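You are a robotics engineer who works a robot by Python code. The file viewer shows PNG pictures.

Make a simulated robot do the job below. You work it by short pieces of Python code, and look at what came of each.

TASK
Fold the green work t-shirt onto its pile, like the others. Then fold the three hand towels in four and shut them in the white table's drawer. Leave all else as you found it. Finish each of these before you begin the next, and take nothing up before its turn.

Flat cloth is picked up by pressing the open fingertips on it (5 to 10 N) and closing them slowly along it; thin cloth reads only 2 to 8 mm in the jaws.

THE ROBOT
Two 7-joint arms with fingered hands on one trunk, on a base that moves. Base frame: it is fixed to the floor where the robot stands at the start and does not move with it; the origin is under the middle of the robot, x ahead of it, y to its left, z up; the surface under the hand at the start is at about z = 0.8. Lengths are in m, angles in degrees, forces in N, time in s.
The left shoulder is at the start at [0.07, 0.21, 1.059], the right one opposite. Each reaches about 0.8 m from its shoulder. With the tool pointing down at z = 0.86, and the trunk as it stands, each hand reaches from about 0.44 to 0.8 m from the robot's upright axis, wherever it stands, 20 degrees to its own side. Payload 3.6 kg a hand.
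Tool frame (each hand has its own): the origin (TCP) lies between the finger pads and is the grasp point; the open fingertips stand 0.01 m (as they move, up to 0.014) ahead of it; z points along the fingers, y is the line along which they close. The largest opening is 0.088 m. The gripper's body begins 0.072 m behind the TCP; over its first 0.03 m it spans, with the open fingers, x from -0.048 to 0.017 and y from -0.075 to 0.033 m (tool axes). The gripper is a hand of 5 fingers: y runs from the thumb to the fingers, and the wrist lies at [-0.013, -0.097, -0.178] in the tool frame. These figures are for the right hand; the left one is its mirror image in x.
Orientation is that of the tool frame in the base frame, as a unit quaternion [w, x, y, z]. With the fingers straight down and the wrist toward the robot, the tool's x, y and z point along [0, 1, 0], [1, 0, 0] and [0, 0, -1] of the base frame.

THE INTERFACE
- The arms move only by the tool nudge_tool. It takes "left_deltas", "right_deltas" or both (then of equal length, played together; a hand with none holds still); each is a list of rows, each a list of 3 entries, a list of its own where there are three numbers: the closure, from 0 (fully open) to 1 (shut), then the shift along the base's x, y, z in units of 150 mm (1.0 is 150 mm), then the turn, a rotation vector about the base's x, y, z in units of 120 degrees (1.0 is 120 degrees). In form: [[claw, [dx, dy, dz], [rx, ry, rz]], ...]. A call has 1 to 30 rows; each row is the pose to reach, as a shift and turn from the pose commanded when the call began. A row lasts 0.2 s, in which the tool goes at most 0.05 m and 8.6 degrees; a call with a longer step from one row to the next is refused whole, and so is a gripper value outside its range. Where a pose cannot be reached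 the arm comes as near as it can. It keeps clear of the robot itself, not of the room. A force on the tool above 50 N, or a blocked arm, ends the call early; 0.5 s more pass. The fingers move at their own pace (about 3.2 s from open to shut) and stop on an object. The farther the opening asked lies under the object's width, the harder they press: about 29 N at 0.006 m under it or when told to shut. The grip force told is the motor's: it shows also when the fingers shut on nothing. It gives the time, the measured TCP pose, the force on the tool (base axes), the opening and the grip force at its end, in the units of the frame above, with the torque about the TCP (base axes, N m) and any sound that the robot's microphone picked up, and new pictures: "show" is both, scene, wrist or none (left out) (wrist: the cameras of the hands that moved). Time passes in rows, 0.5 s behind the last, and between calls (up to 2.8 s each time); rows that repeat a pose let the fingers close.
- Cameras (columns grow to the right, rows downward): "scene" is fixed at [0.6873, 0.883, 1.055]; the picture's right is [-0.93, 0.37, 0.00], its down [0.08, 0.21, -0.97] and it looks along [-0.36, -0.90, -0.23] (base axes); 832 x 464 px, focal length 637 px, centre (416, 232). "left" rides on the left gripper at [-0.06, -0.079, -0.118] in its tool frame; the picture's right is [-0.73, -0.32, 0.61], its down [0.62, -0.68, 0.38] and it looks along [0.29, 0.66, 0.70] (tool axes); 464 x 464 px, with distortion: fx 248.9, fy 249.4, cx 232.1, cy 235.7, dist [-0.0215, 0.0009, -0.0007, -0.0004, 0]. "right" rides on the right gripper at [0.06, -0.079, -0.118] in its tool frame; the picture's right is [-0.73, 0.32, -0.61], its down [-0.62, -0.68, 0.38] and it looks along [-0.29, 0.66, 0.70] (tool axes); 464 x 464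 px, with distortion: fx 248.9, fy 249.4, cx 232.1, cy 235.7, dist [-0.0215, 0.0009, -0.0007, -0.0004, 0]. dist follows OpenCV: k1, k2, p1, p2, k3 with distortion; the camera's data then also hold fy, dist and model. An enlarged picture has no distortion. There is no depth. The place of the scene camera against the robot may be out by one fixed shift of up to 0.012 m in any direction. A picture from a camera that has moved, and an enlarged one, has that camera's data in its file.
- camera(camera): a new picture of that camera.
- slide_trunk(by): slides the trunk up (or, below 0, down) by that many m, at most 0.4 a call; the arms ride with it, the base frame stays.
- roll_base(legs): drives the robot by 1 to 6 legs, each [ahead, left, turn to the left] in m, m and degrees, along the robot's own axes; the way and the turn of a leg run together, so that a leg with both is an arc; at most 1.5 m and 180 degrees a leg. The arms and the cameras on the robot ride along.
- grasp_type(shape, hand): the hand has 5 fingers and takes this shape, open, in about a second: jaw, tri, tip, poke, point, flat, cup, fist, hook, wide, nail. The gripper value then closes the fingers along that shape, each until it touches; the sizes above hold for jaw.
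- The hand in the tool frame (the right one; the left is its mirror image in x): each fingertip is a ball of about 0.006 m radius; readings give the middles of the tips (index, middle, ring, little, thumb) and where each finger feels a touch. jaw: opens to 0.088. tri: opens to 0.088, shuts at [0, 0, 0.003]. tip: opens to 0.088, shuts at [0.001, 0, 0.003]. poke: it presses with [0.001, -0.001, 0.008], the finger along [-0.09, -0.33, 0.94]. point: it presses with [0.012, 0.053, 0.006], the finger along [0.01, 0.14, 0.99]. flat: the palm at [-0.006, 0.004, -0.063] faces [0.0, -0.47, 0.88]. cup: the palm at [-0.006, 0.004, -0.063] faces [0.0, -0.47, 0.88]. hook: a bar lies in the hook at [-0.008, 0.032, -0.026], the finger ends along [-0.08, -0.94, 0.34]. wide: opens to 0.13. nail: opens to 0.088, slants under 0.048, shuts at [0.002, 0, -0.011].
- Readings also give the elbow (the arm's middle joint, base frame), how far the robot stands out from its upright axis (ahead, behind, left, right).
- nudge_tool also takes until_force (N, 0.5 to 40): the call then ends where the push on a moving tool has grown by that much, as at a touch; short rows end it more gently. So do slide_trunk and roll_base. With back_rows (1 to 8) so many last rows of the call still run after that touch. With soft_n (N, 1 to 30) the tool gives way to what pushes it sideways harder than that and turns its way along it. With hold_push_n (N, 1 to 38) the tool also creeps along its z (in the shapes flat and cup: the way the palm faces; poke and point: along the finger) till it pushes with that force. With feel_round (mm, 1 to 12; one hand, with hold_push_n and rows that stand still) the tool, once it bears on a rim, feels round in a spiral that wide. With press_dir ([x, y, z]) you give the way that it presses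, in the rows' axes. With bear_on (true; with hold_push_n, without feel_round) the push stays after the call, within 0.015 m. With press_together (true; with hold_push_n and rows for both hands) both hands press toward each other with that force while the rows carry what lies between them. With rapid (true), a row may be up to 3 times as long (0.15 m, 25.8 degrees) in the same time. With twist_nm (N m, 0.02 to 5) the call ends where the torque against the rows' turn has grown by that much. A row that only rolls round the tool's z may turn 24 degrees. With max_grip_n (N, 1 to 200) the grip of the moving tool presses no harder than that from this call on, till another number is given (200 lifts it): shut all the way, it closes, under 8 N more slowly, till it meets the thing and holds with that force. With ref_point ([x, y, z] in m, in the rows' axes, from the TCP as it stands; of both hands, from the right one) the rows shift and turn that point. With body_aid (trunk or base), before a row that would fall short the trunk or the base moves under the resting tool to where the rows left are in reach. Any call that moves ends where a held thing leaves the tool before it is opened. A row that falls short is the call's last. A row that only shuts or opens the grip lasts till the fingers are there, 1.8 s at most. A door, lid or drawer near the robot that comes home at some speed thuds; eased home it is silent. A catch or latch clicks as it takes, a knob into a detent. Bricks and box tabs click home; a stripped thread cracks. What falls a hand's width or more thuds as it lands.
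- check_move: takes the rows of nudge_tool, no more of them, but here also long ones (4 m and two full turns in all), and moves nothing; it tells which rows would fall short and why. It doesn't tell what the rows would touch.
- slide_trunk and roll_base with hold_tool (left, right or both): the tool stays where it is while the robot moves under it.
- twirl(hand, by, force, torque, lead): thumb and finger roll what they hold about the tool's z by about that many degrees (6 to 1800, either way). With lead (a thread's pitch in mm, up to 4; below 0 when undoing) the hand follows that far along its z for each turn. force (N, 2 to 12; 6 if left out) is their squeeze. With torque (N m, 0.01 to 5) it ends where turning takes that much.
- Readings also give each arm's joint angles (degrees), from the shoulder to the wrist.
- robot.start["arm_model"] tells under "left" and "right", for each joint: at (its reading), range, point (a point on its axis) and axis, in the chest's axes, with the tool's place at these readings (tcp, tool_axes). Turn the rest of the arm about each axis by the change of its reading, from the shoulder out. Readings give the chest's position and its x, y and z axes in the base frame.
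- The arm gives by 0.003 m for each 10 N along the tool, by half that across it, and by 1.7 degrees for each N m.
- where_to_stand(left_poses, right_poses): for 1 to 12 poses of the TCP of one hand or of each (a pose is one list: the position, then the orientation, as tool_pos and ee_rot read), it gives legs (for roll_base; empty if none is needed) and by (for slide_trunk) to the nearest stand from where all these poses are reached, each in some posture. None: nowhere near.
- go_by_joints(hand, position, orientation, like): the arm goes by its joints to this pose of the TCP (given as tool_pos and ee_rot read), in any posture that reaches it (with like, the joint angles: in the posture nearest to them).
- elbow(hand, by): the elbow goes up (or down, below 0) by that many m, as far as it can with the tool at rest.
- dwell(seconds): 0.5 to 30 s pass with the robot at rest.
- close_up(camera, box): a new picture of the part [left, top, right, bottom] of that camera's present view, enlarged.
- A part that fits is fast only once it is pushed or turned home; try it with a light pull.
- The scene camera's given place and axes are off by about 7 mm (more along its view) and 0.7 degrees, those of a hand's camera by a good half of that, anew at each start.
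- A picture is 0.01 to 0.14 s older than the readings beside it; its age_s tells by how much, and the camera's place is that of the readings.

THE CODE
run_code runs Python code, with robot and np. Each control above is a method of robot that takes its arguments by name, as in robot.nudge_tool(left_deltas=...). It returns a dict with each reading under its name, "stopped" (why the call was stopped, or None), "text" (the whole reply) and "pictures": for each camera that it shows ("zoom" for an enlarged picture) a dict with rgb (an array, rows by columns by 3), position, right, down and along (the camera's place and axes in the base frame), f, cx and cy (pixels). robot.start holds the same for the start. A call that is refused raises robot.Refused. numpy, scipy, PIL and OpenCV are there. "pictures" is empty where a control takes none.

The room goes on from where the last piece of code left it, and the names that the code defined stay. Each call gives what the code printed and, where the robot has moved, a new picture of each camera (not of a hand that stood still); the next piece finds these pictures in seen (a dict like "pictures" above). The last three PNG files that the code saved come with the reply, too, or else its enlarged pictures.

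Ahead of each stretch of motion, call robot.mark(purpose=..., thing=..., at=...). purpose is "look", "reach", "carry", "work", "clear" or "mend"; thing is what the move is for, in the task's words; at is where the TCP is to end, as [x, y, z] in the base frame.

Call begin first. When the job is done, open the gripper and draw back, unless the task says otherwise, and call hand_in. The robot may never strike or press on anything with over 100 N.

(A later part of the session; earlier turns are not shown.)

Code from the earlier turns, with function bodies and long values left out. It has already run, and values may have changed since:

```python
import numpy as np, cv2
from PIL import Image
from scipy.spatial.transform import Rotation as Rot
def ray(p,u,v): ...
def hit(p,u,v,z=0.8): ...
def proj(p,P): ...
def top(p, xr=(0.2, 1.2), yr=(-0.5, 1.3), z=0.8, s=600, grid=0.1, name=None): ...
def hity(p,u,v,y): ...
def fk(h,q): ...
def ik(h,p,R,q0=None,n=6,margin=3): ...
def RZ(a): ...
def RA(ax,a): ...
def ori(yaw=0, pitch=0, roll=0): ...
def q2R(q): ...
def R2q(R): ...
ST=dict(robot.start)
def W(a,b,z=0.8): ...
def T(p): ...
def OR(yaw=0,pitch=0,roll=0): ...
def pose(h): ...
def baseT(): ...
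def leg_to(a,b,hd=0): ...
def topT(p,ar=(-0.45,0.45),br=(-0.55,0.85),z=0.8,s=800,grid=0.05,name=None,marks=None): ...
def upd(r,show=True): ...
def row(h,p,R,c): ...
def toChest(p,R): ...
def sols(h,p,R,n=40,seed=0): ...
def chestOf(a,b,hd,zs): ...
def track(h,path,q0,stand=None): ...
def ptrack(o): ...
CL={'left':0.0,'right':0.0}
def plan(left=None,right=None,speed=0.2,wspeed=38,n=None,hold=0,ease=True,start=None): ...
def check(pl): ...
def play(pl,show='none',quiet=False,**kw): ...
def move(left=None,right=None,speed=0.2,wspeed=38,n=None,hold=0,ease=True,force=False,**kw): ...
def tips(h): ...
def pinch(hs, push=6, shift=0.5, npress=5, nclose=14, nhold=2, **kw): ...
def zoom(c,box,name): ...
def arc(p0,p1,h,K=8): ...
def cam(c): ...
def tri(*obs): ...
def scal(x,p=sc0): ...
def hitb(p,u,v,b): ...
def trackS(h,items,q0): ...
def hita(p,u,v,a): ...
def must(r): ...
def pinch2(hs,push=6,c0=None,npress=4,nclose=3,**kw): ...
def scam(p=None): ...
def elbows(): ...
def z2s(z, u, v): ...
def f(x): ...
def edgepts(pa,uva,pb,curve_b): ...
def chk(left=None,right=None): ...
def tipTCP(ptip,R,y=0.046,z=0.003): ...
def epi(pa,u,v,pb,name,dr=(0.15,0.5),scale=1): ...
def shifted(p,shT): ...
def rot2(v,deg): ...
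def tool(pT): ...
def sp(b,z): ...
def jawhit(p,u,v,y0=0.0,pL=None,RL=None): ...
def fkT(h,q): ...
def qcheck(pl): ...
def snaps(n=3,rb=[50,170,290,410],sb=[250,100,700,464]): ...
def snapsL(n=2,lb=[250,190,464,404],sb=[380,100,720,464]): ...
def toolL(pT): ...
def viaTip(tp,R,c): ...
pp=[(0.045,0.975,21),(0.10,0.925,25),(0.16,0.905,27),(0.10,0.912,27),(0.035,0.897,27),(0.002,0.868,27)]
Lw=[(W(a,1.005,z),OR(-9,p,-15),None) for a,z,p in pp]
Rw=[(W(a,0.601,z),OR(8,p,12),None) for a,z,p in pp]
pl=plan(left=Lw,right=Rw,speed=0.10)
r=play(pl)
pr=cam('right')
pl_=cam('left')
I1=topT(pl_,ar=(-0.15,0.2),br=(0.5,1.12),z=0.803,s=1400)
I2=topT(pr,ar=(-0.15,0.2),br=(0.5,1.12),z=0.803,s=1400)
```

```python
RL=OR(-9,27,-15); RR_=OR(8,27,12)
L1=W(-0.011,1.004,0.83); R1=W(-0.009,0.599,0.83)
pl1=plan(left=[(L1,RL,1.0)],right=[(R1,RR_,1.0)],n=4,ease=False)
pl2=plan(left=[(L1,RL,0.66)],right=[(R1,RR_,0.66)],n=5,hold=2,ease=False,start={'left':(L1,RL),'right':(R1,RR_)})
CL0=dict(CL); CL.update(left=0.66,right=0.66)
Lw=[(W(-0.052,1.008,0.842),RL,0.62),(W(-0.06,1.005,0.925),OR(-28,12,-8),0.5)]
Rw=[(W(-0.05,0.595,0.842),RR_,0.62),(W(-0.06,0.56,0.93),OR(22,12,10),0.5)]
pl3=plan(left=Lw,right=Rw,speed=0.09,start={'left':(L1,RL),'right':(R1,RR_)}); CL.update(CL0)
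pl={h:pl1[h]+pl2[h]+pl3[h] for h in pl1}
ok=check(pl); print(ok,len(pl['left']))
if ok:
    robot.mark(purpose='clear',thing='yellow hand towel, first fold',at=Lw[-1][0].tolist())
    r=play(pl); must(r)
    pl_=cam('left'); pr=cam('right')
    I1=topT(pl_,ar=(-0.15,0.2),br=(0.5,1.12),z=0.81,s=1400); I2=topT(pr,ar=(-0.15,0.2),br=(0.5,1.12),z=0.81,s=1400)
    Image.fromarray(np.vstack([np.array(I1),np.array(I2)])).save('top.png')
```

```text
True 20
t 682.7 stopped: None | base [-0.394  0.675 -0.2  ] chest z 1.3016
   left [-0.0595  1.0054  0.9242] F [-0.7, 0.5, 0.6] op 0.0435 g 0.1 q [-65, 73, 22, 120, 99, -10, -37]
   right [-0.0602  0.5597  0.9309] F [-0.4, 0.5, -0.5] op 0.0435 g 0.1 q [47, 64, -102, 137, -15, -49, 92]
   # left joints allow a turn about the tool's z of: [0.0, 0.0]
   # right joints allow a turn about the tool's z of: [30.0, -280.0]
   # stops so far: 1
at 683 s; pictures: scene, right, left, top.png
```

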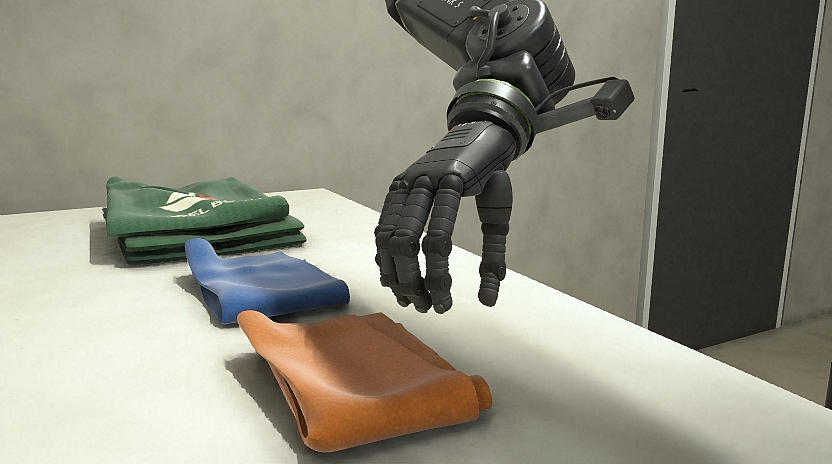

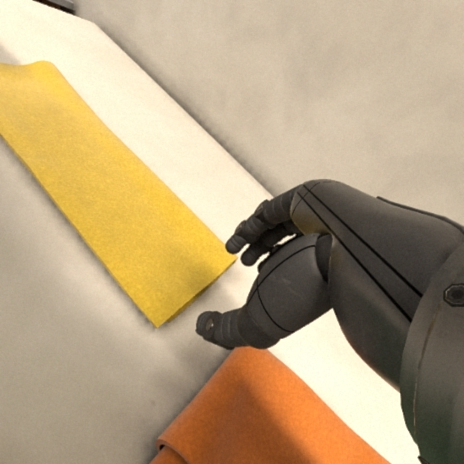

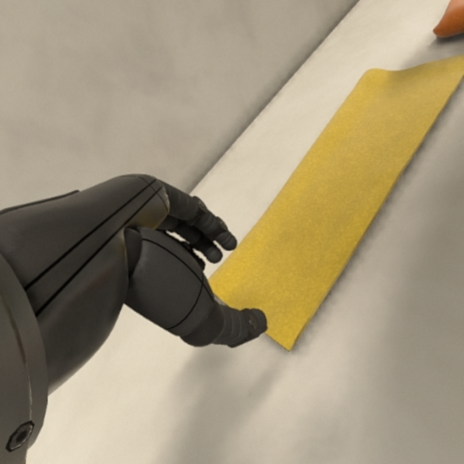

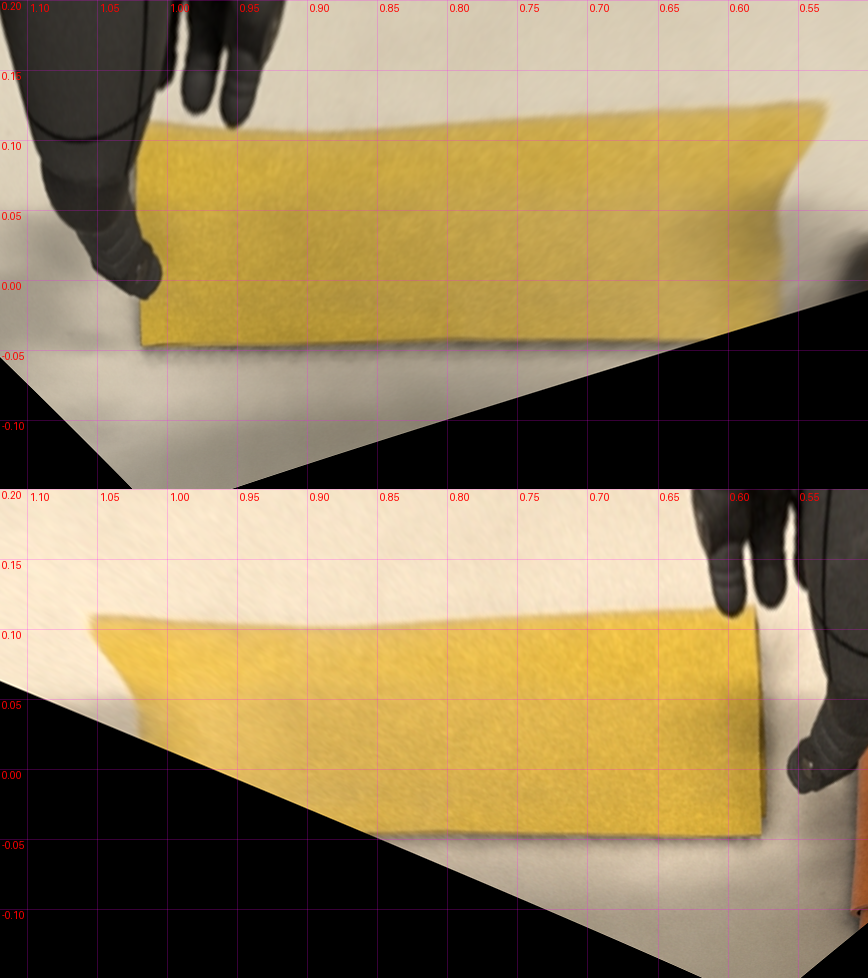

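```python
Pp=np.array([0.022,0.967,0.819]); Rp=OR(-90,0,0)
Lw=[(W(-0.03,0.995,0.93),OR(-50,-2,0),0.35),(W(0.0,0.98,0.91),OR(-76,-5,3),0.25),(W(0.02,0.969,0.865),OR(-89,-1,0),0.22),(W(*Pp),Rp,0.22)]
Rw=[(W(-0.04,0.50,0.965),OR(42,2,6),0.4),(W(-0.03,0.44,0.99),OR(62,-6,2),0.3),(W(-0.02,0.40,1.0),OR(74,-11,0),0.22),(W(-0.02,0.39,1.0),OR(80,-14,0),0.2)]
pl=plan(left=Lw,right=Rw,speed=0.12,wspeed=35); ok=check(pl); print(ok)
for h in ('left','right'): print(h); o=track(h,[(x[0],x[1]) for x in pl[h][1::3]+pl[h][-1:]],ST[h+'_joint angles']); ptrack(o); globals()['q_'+h]=o[-1][0]
fold=[(W(0.022,0.926,0.86),OR(-90,-6)),(W(0.022,0.90,0.898),OR(-90,-13)),(W(0.022,0.865,0.918),OR(-90,-20)),(W(0.022,0.74,0.915),OR(-90,-22)),(W(0.022,0.71,0.903),OR(-90,-31)),(W(0.022,0.685,0.878),OR(-90,-42)),(W(0.022,0.677,0.853),OR(-90,-50))]
ptrack(track('left',fold,q_left))
print(chk(left=[w[:2] for w in Lw]+fold))
```

```text
CHECK: ['left hand would fall short: row 9, 10, 11, 12, 13, 14 (row 9: joint 1, 5 at its end (1 is at the shoulder); short by 0.005 m and 2.0 degrees; another posture of the arm reaches the last pose; with body_aid the robot looks for a place from which the rows are in reach)']
False
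left
     [-38  47  20 119  79 -48 -36] margin 25 err 0.0 0.0
     [-23  67   0 117  79 -48 -34] margin 27 err 0.0 0.0
     [  3  69 -26 108  88 -53 -56] margin 28 err 0.0 0.0
     [ 32  61 -58  87 104 -58 -84] margin 23 err 0.0 0.0
     [ 34  56 -65  77 109 -55 -93] margin 26 err 0.0 0.0
     [ 35  57 -67  77 110 -54 -94] margin 27 err 0.0 0.0
right
     [ 41  68 -91 137  -1 -43  76] margin 7 err 0.0 0.0
     [ 50  76 -85 134  45 -35  31] margin 10 err 0.0 0.0
     [ 54  79 -79 129  77 -43  -9] margin 15 err 0.0 0.0
     [ 62  80 -81 121  92 -55 -38] margin 23 err 0.0 0.0
     [ 70  79 -89 120  94 -59 -44] margin 22 err 0.0 0.0
     [ 72  79 -91 120  94 -58 -44] margin 23 err 0.0 0.0
     [ 45  59 -76  92  98 -51 -72] margin 30 err 0.0 0.0
     [ 57  59 -87 102  88 -53 -53] margin 28 err 0.0 0.0
     [ 69  53 -98 107  81 -56 -36] margin 25 err 0.0 0.0
     [  74   31 -104  102   75  -57  -17] margin 24 err 0.0 0.0
     [  78   18 -112   94   77  -60   -9] margin 21 err 0.0 0.0
     [  79    4 -119   81   81  -64   -7] margin 17 err 0.0 0.0
     [  75   -5 -123   69   84  -68   -9] margin 13 err 0.0 0.0
['every row is in reach']
at 683 s; pictures: scene
```

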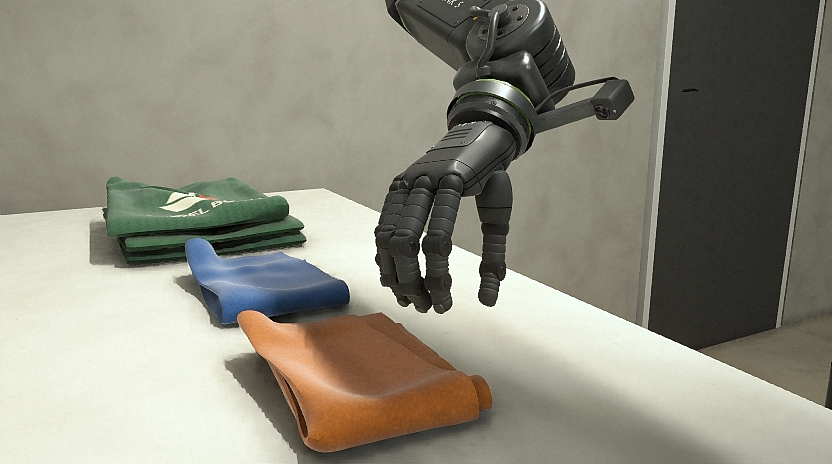

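```python
print('Lw',[(np.round(w[0],3),w[2] if len(w)>2 else None) for w in Lw])
print('Rw',[(np.round(w[0],3),w[2] if len(w)>2 else None) for w in Rw])
print('fold',[np.round(w[0],3) for w in fold])
print(pose('left')[0],pose('right')[0],baseT())
```

```text
Lw [(array([0.512, 0.981, 0.93 ]), 0.35), (array([0.544, 0.97 , 0.91 ]), 0.25), (array([0.565, 0.961, 0.865]), 0.22), (array([0.567, 0.959, 0.819]), 0.22)]
Rw [(array([0.554, 0.488, 0.965]), 0.4), (array([0.57 , 0.429, 0.99 ]), 0.3), (array([0.584, 0.391, 1.   ]), 0.22), (array([0.585, 0.381, 1.   ]), 0.2)]
fold [array([0.571, 0.918, 0.86 ]), array([0.574, 0.892, 0.898]), array([0.577, 0.858, 0.918]), array([0.591, 0.733, 0.915]), array([0.594, 0.703, 0.903]), array([0.596, 0.679, 0.878]), array([0.597, 0.671, 0.853])]
[0.4817 0.9887 0.9242] [0.5276 0.5453 0.9309] (np.float64(-0.39436998993250805), np.float64(0.6753223756404294), -0.20000000000000018)
at 683 s; pictures: none, as the robot has not moved
```

```python
pL=cam('left'); pR=cam('right')
from PIL import Image
Image.fromarray(np.hstack([pL['rgb'],pR['rgb']])).resize((1856,928)).save('both.png')
```

```text
at 683 s; pictures: both.png
```

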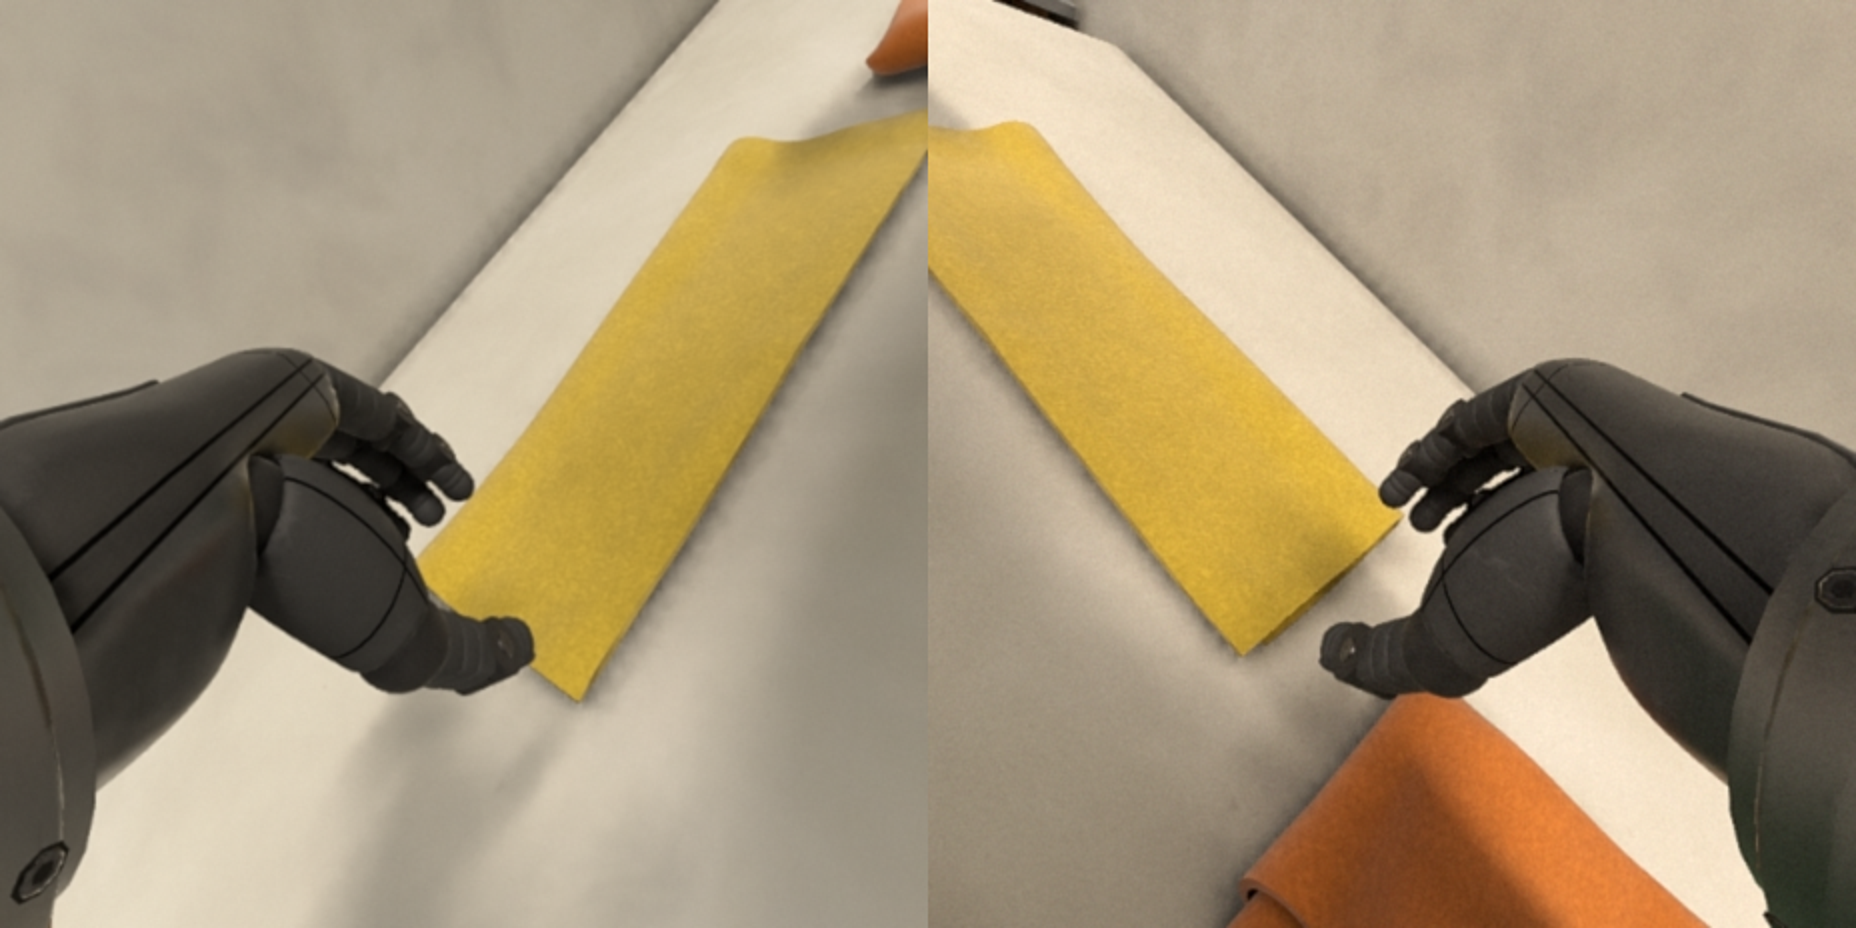

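```python
plL=plan(left=Lw); print(len(plL['left'])); print(qcheck(plL))
plR=plan(right=Rw); print(len(plR['right'])); print(qcheck(plR))
print(chk(left=[(w[0],w[1]) for w in Lw]+fold))
topT(pL,ar=(-0.2,0.25),br=(0.45,1.15),z=0.808,s=1200,name='t1.png')
topT(pR,ar=(-0.2,0.25),br=(0.45,1.15),z=0.808,s=1200,name='t2.png')
```

```text
12
(False, "CHECK: ['left hand would fall short: row 9, 10, 11, 12 (row 9: joint 1, 5 at its end (1 is at the shoulder); s")
10
(True, '')
['every row is in reach']
at 683 s; pictures: scene, t1.png, t2.png
```

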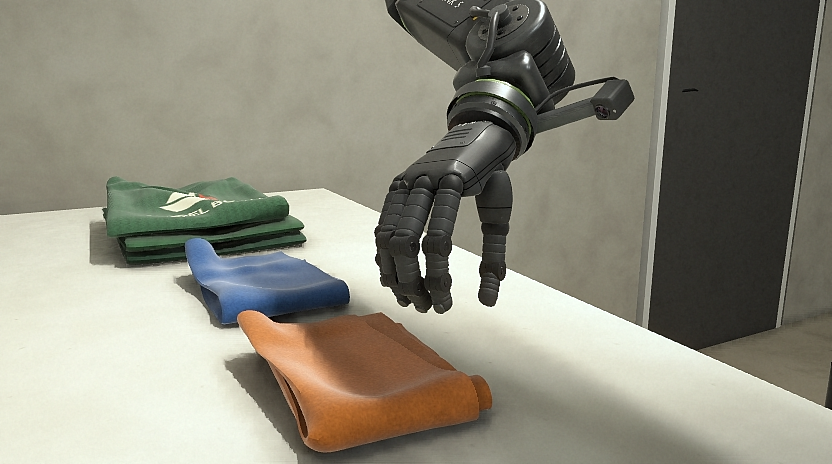

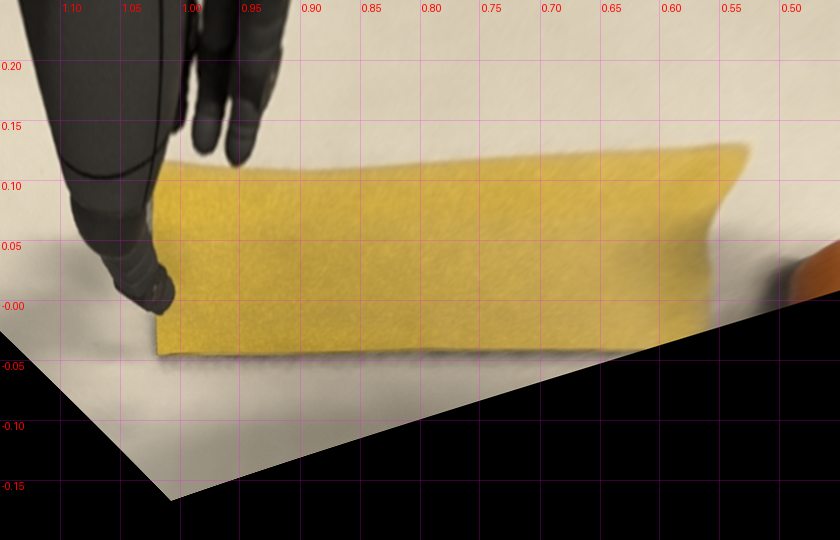

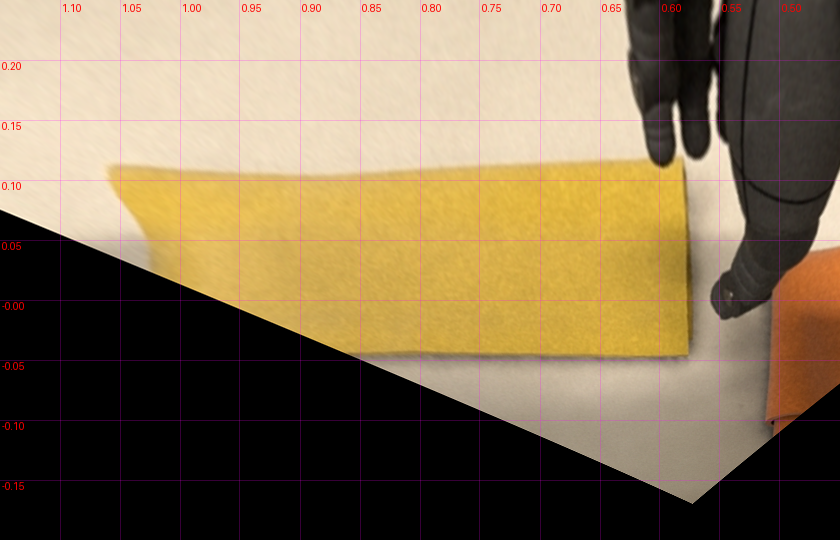

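```python
check(plL)
for sp,ws in ((0.12,25),(0.08,18)):
    pl=plan(left=Lw,speed=sp,wspeed=ws); print(sp,len(pl['left']),qcheck(pl))
print(chk(left=[(w[0],w[1]) for w in Lw]))
print(chk(left=[(Lw[-1][0],Lw[-1][1])]))
print([ (T(w[0]).round(3)) for w in Lw], elbows())
```

```text
CHECK: ['left hand would fall short: row 9, 10, 11, 12 (row 9: joint 1, 5 at its end (1 is at the shoulder); short by 0.027 m and 8.0 degrees; another posture of the arm reaches the last pose; with body_aid the robot looks for a place from which the rows are in reach)']
0.12 18 (True, '')
0.08 25 (False, "CHECK: ['left hand would fall short: row 17, 18, 19, 20, 21, 22, 23, 24, 25 (row 17: joint 1, 5 at its end (1 ")
['every row is in reach']
['every row is in reach']
[array([-0.03 ,  0.995,  0.93 ]), array([-0.  ,  0.98,  0.91]), array([0.02 , 0.969, 0.865]), array([0.022, 0.967, 0.819])] {'left': [-0.38, 1.18, 1.24], 'right': [-0.22, 0.2, 1.19]}
at 683 s; pictures: scene
```

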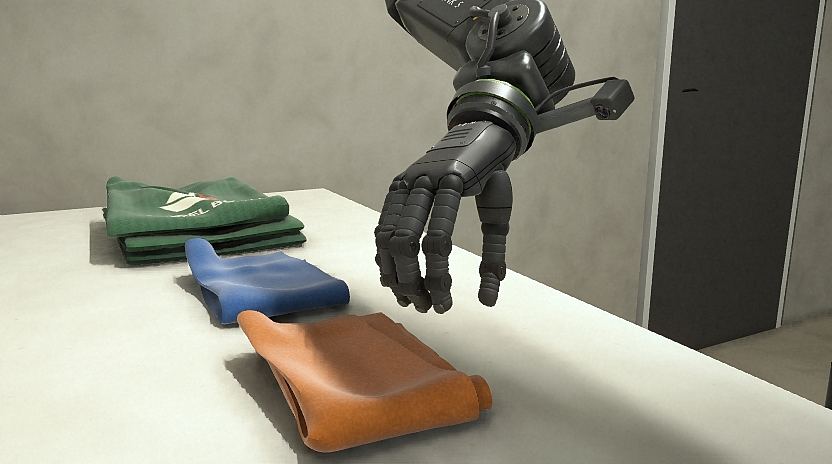

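```python
best=None
for sp,ws in ((0.12,25),(0.14,28),(0.11,23),(0.15,30),(0.1,21)):
    pl=plan(left=Lw,right=Rw,speed=sp,wspeed=ws); ok,t=qcheck(pl); print(sp,len(pl['left']),ok)
    if ok: best=pl; break
robot.mark(purpose='reach',thing='yellow hand towel, left end of the strip',at=[float(x) for x in Lw[-1][0]])
if best is not None:
    r=play(best)
else:
    pl=plan(left=Lw,speed=0.12,wspeed=25)
    assert qcheck(pl)[0]
    r=play(pl)
print(elbows())
```

```text
0.12 18 True
t 687.4 stopped: None | base [-0.394  0.675 -0.2  ] chest z 1.3015
   left [0.0218 0.9673 0.8191] F [-0.5, -0.1, 1.6] op 0.0665 g 0.1 q [16, 48, -34, 78, 90, -69, -90]
   right [-0.0196  0.3896  0.9997] F [-0.4, -0.3, 0.7] op 0.0682 g 0.1 q [97, 78, -119, 120, 97, -53, -45]
   # left joints allow a turn about the tool's z of: [120.0, -160.0]
   # right joints allow a turn about the tool's z of: [90.0, -90.0]
   # stops so far: 1
{'left': [-0.24, 1.1, 1.1], 'right': [-0.24, 0.17, 1.3]}
at 687 s; pictures: scene, right, left
```

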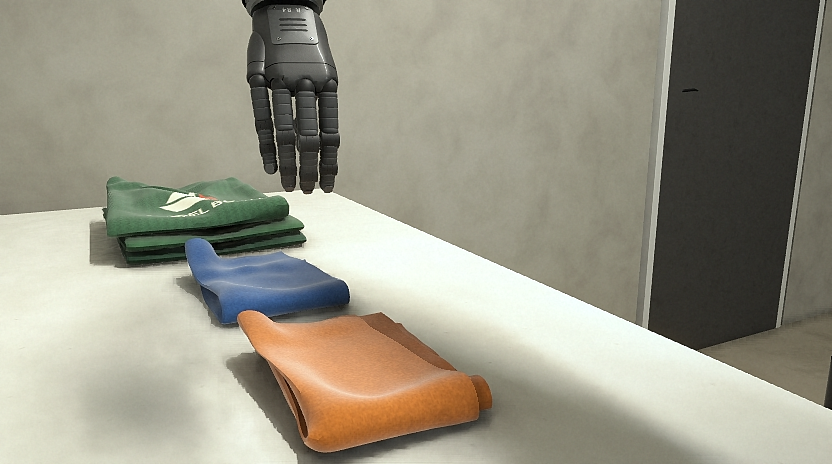

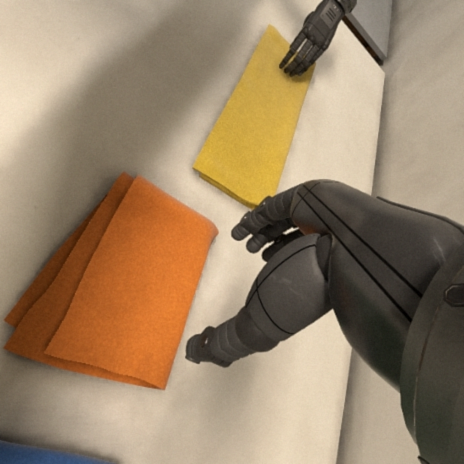

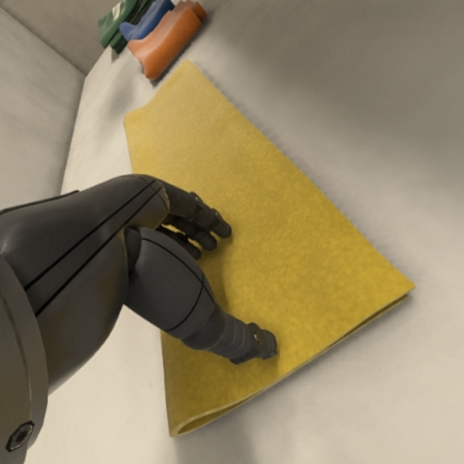

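```python
print(T(pose('left')[0]).round(4),CL)
robot.mark(purpose='work',thing='yellow hand towel, second fold',at=[float(x) for x in fold[-1][0]])
r=pinch(['left'],push=9,shift=0.42,npress=5,nclose=13,nhold=3)
if not r['stopped']:
    r=move(left=[(fold[0][0],fold[0][1],1.0),(fold[1][0],fold[1][1],1.0)],speed=0.12,wspeed=30)
```

```text
[0.0218 0.9673 0.8191] {'left': 0.22, 'right': 0.2}
t 692.2 stopped: None | base [-0.394  0.675 -0.2  ] chest z 1.3015
   left [0.0234 0.9397 0.8158] F [0.8, 2.7, 10.1] op 0.0083 g 28.7 q [17, 46, -35, 80, 87, -68, -86]
   right [-0.0199  0.3895  0.9993] F [-0.4, -0.4, 0.9] op 0.0682 g 0.1 q [97, 78, -119, 120, 97, -53, -45]
   # left joints allow a turn about the tool's z of: [130.0, -160.0]
   # stops so far: 1
t 693.7 stopped: None | base [-0.394  0.675 -0.2  ] chest z 1.302
   left [0.0203 0.8997 0.8949] F [0.2, 1.3, 0.2] op 0.0049 g 28.9 q [28, 52, -48, 102, 75, -72, -56]
   right [-0.0197  0.3897  0.9994] F [-0.6, -0.4, 0.4] op 0.0682 g 0.1 q [97, 78, -119, 120, 97, -53, -45]
   # left joints allow a turn about the tool's z of: [130.0, -90.0]
   # stops so far: 1
at 694 s; pictures: scene, left
```

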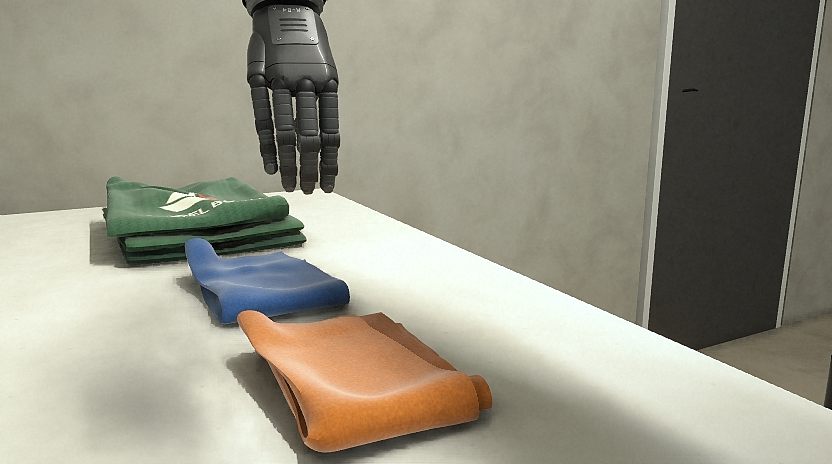

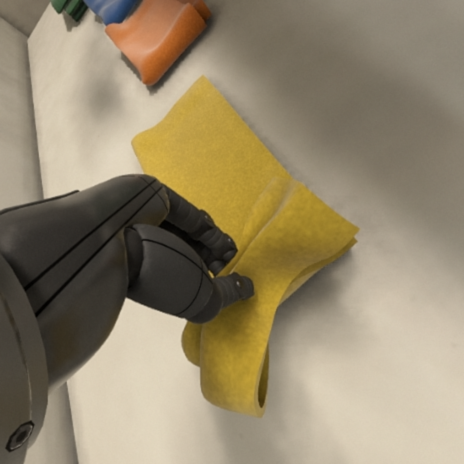

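```python
pL=cam('left'); pR=cam('right')
zoom('right',[170,10,370,210],'z1.png')
zoom('left',[140,170,400,430],'z2.png')
topT(pR,ar=(-0.2,0.25),br=(0.45,1.15),z=0.808,s=1200,name='t2.png')
```

```text
at 694 s; pictures: z1.png, z2.png, t2.png
```

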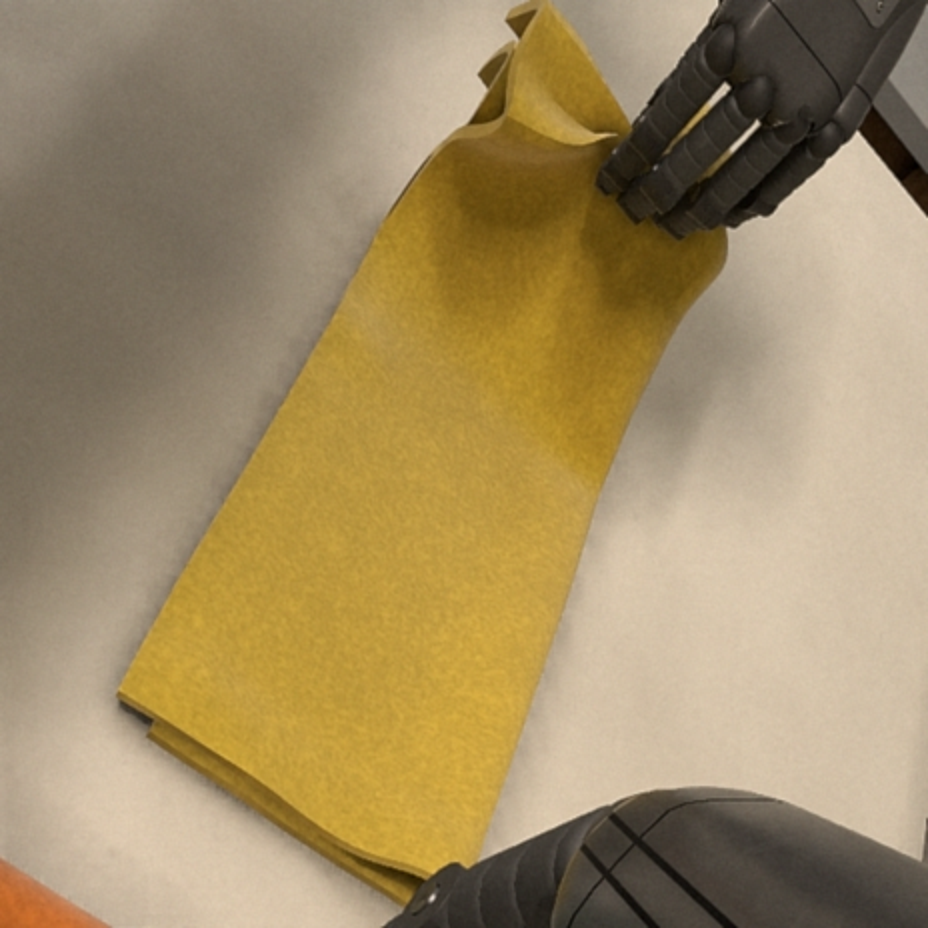

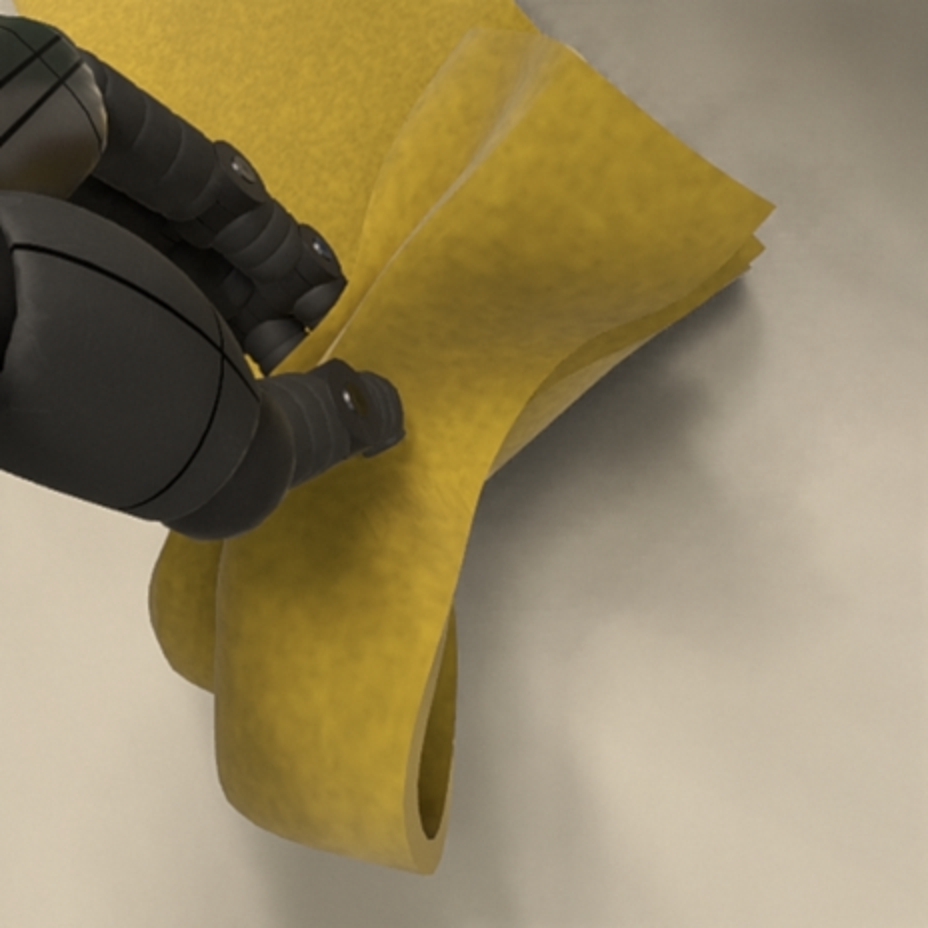

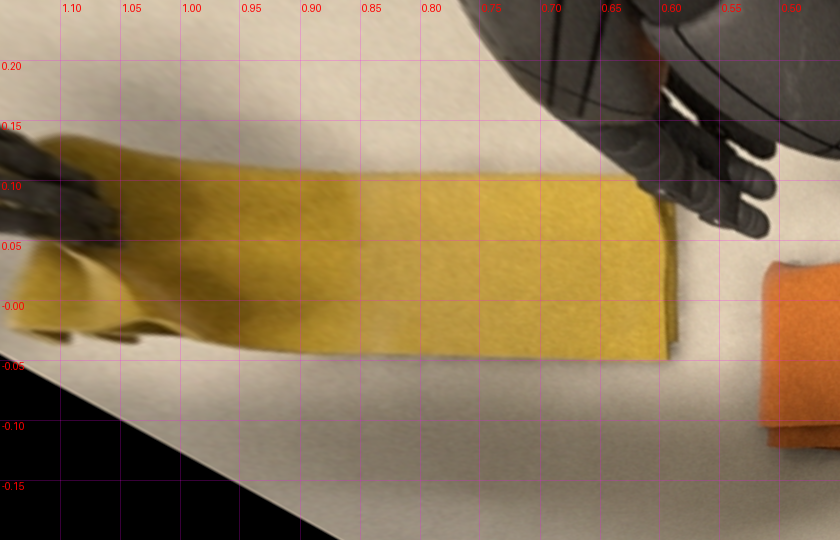

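```python
zoom('right',[240,0,320,80],'z1.png')
zoom('left',[280,170,380,270],'z2.png')
print(tips('left'))
print([ (T(w[0]).round(3), np.round(Rot.from_matrix(w[1]@OR(-90).T).as_rotvec(degrees=True))) for w in fold])
```

```text
[[0.01670523 0.88960945 0.88927052]
 [0.0286137  0.89218384 0.88997837]
 [0.0429385  0.89524839 0.8930359 ]
 [0.0558092  0.89336133 0.90400969]
 [0.01857254 0.90752121 0.89574294]]
[(array([0.022, 0.926, 0.86 ]), array([6., 1., 0.])), (array([0.022, 0.9  , 0.898]), array([13.,  1., -0.])), (array([0.022, 0.865, 0.918]), array([20.,  2.,  0.])), (array([0.022, 0.74 , 0.915]), array([22.,  2.,  0.])), (array([0.022, 0.71 , 0.903]), array([31.,  3., -0.])), (array([0.022, 0.685, 0.878]), array([42.,  4.,  0.])), (array([0.022, 0.677, 0.853]), array([50.,  5.,  0.]))]
at 694 s; pictures: z1.png, z2.png
```

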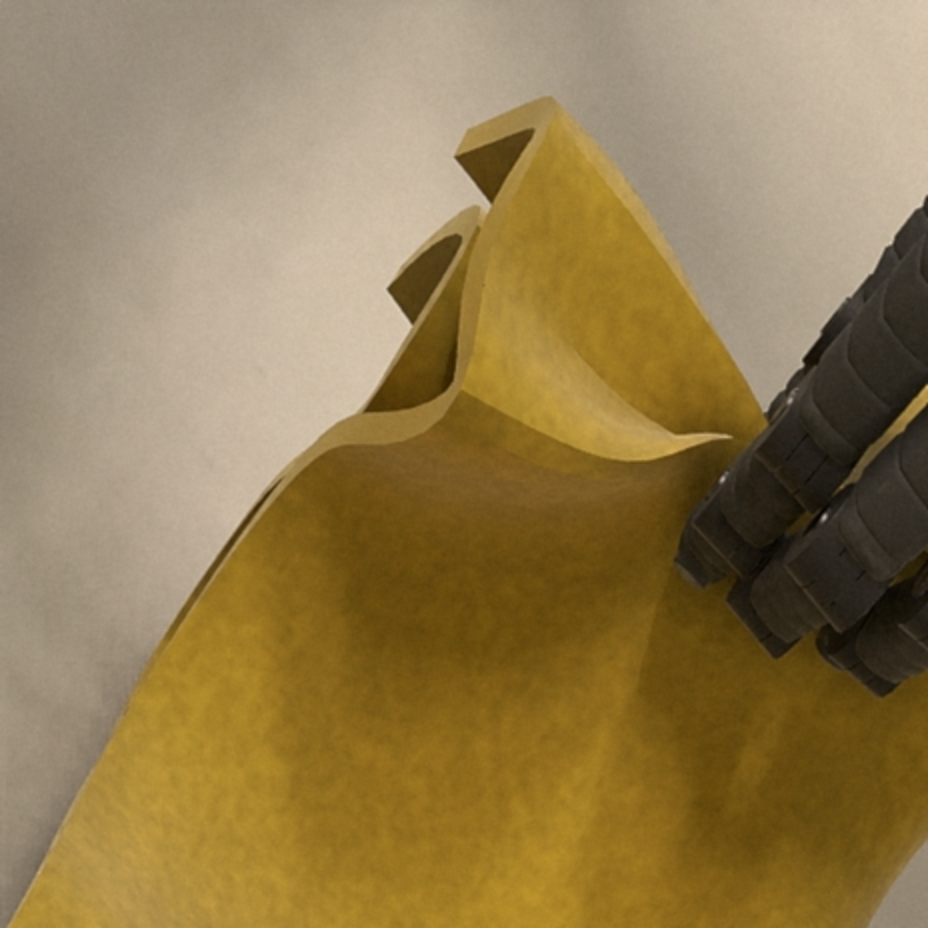

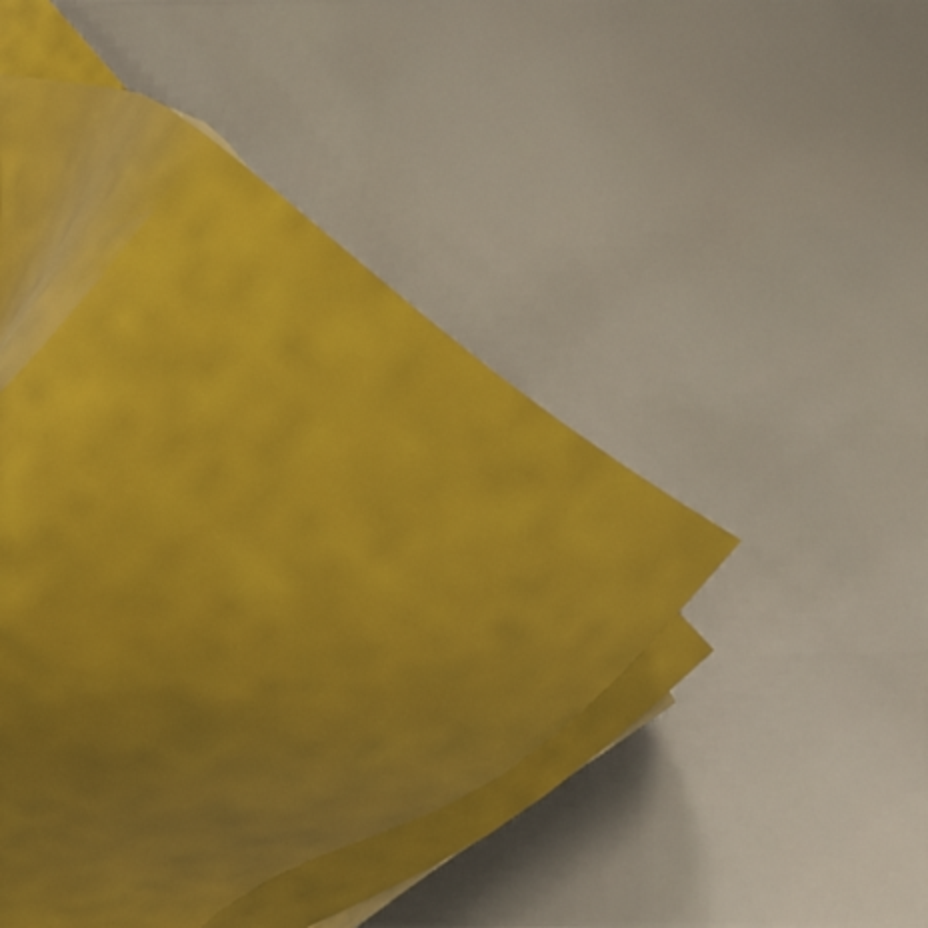

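```python
zr=zoom('right',[240,0,320,80],'z1.png'); zl=zoom('left',[280,170,380,270],'z2.png')
print(type(zr))
for nm,(a,b) in {'top bend':((553,97),(740,540)),'top tip/top':((455,157),(740,540)),'low bend':((478,207),(712,650)),'low tip':((388,288),(675,700)),'low tip2':((388,288),(712,650))}.items():
    print(nm,tri((zr,a[0]/2,a[1]/2),(zl,b[0]/2,b[1]/2)))
```

```text
<class 'dict'>
top bend (array([-0.0459,  0.9186,  0.9005]), [17.4, 51.9])
top tip/top (array([-0.0503,  0.9151,  0.8859]), [7.1, 19.6])
low bend (array([-0.0441,  0.9183,  0.8822]), [11.5, 31.6])
low tip (array([-0.045 ,  0.9159,  0.8649]), [0.3, 0.6])
low tip2 (array([-0.0469,  0.9146,  0.8656]), [5.7, 14.4])
at 694 s; pictures: z1.png, z2.png
```

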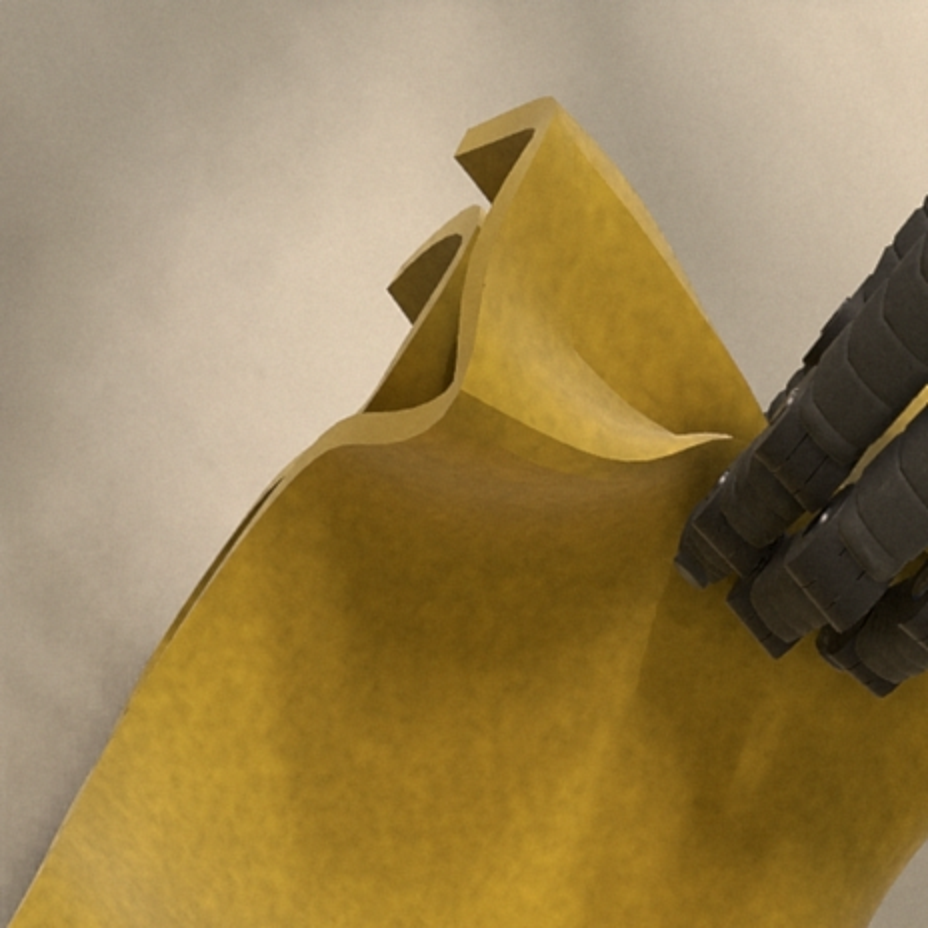

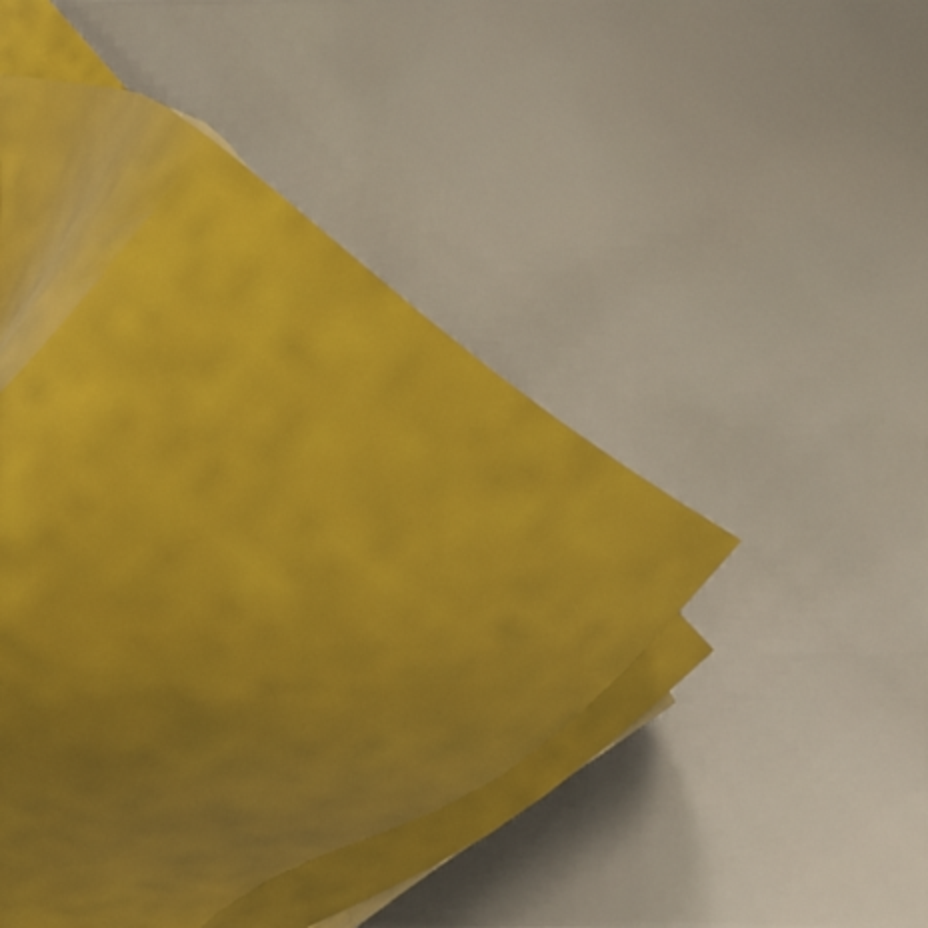

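```python
w=[(p,R,1.0) for p,R in fold[2:]]
pl=None
for sp,ws in ((0.14,30),(0.12,25),(0.1,21)):
    pl=plan(left=w,speed=sp,wspeed=ws); ok,t=qcheck(pl); print(sp,len(pl['left']),ok,t)
    if ok: break
assert ok
r=play(pl)
pR=cam('right'); zoom('right',[150,40,350,240],'z1.png')
topT(pR,ar=(-0.2,0.25),br=(0.45,1.15),z=0.808,s=1200,name='t2.png')
```

```text
0.14 13 True 
t 697.3 stopped: None | base [-0.394  0.675 -0.2  ] chest z 1.3019
   left [0.0227 0.6757 0.8525] F [0.6, 1.7, -0.2] op 0.0019 g 28.9 q [67, -1, -110, 69, 70, -78, -11]
   right [-0.0195  0.3892  0.9992] F [-0.1, -0.9, 0.5] op 0.0682 g 0.1 q [97, 78, -119, 120, 97, -53, -45]
   # left joints allow a turn about the tool's z of: [30.0, -70.0]
   # stops so far: 1
at 697 s; pictures: scene, left, z1.png, t2.png
```

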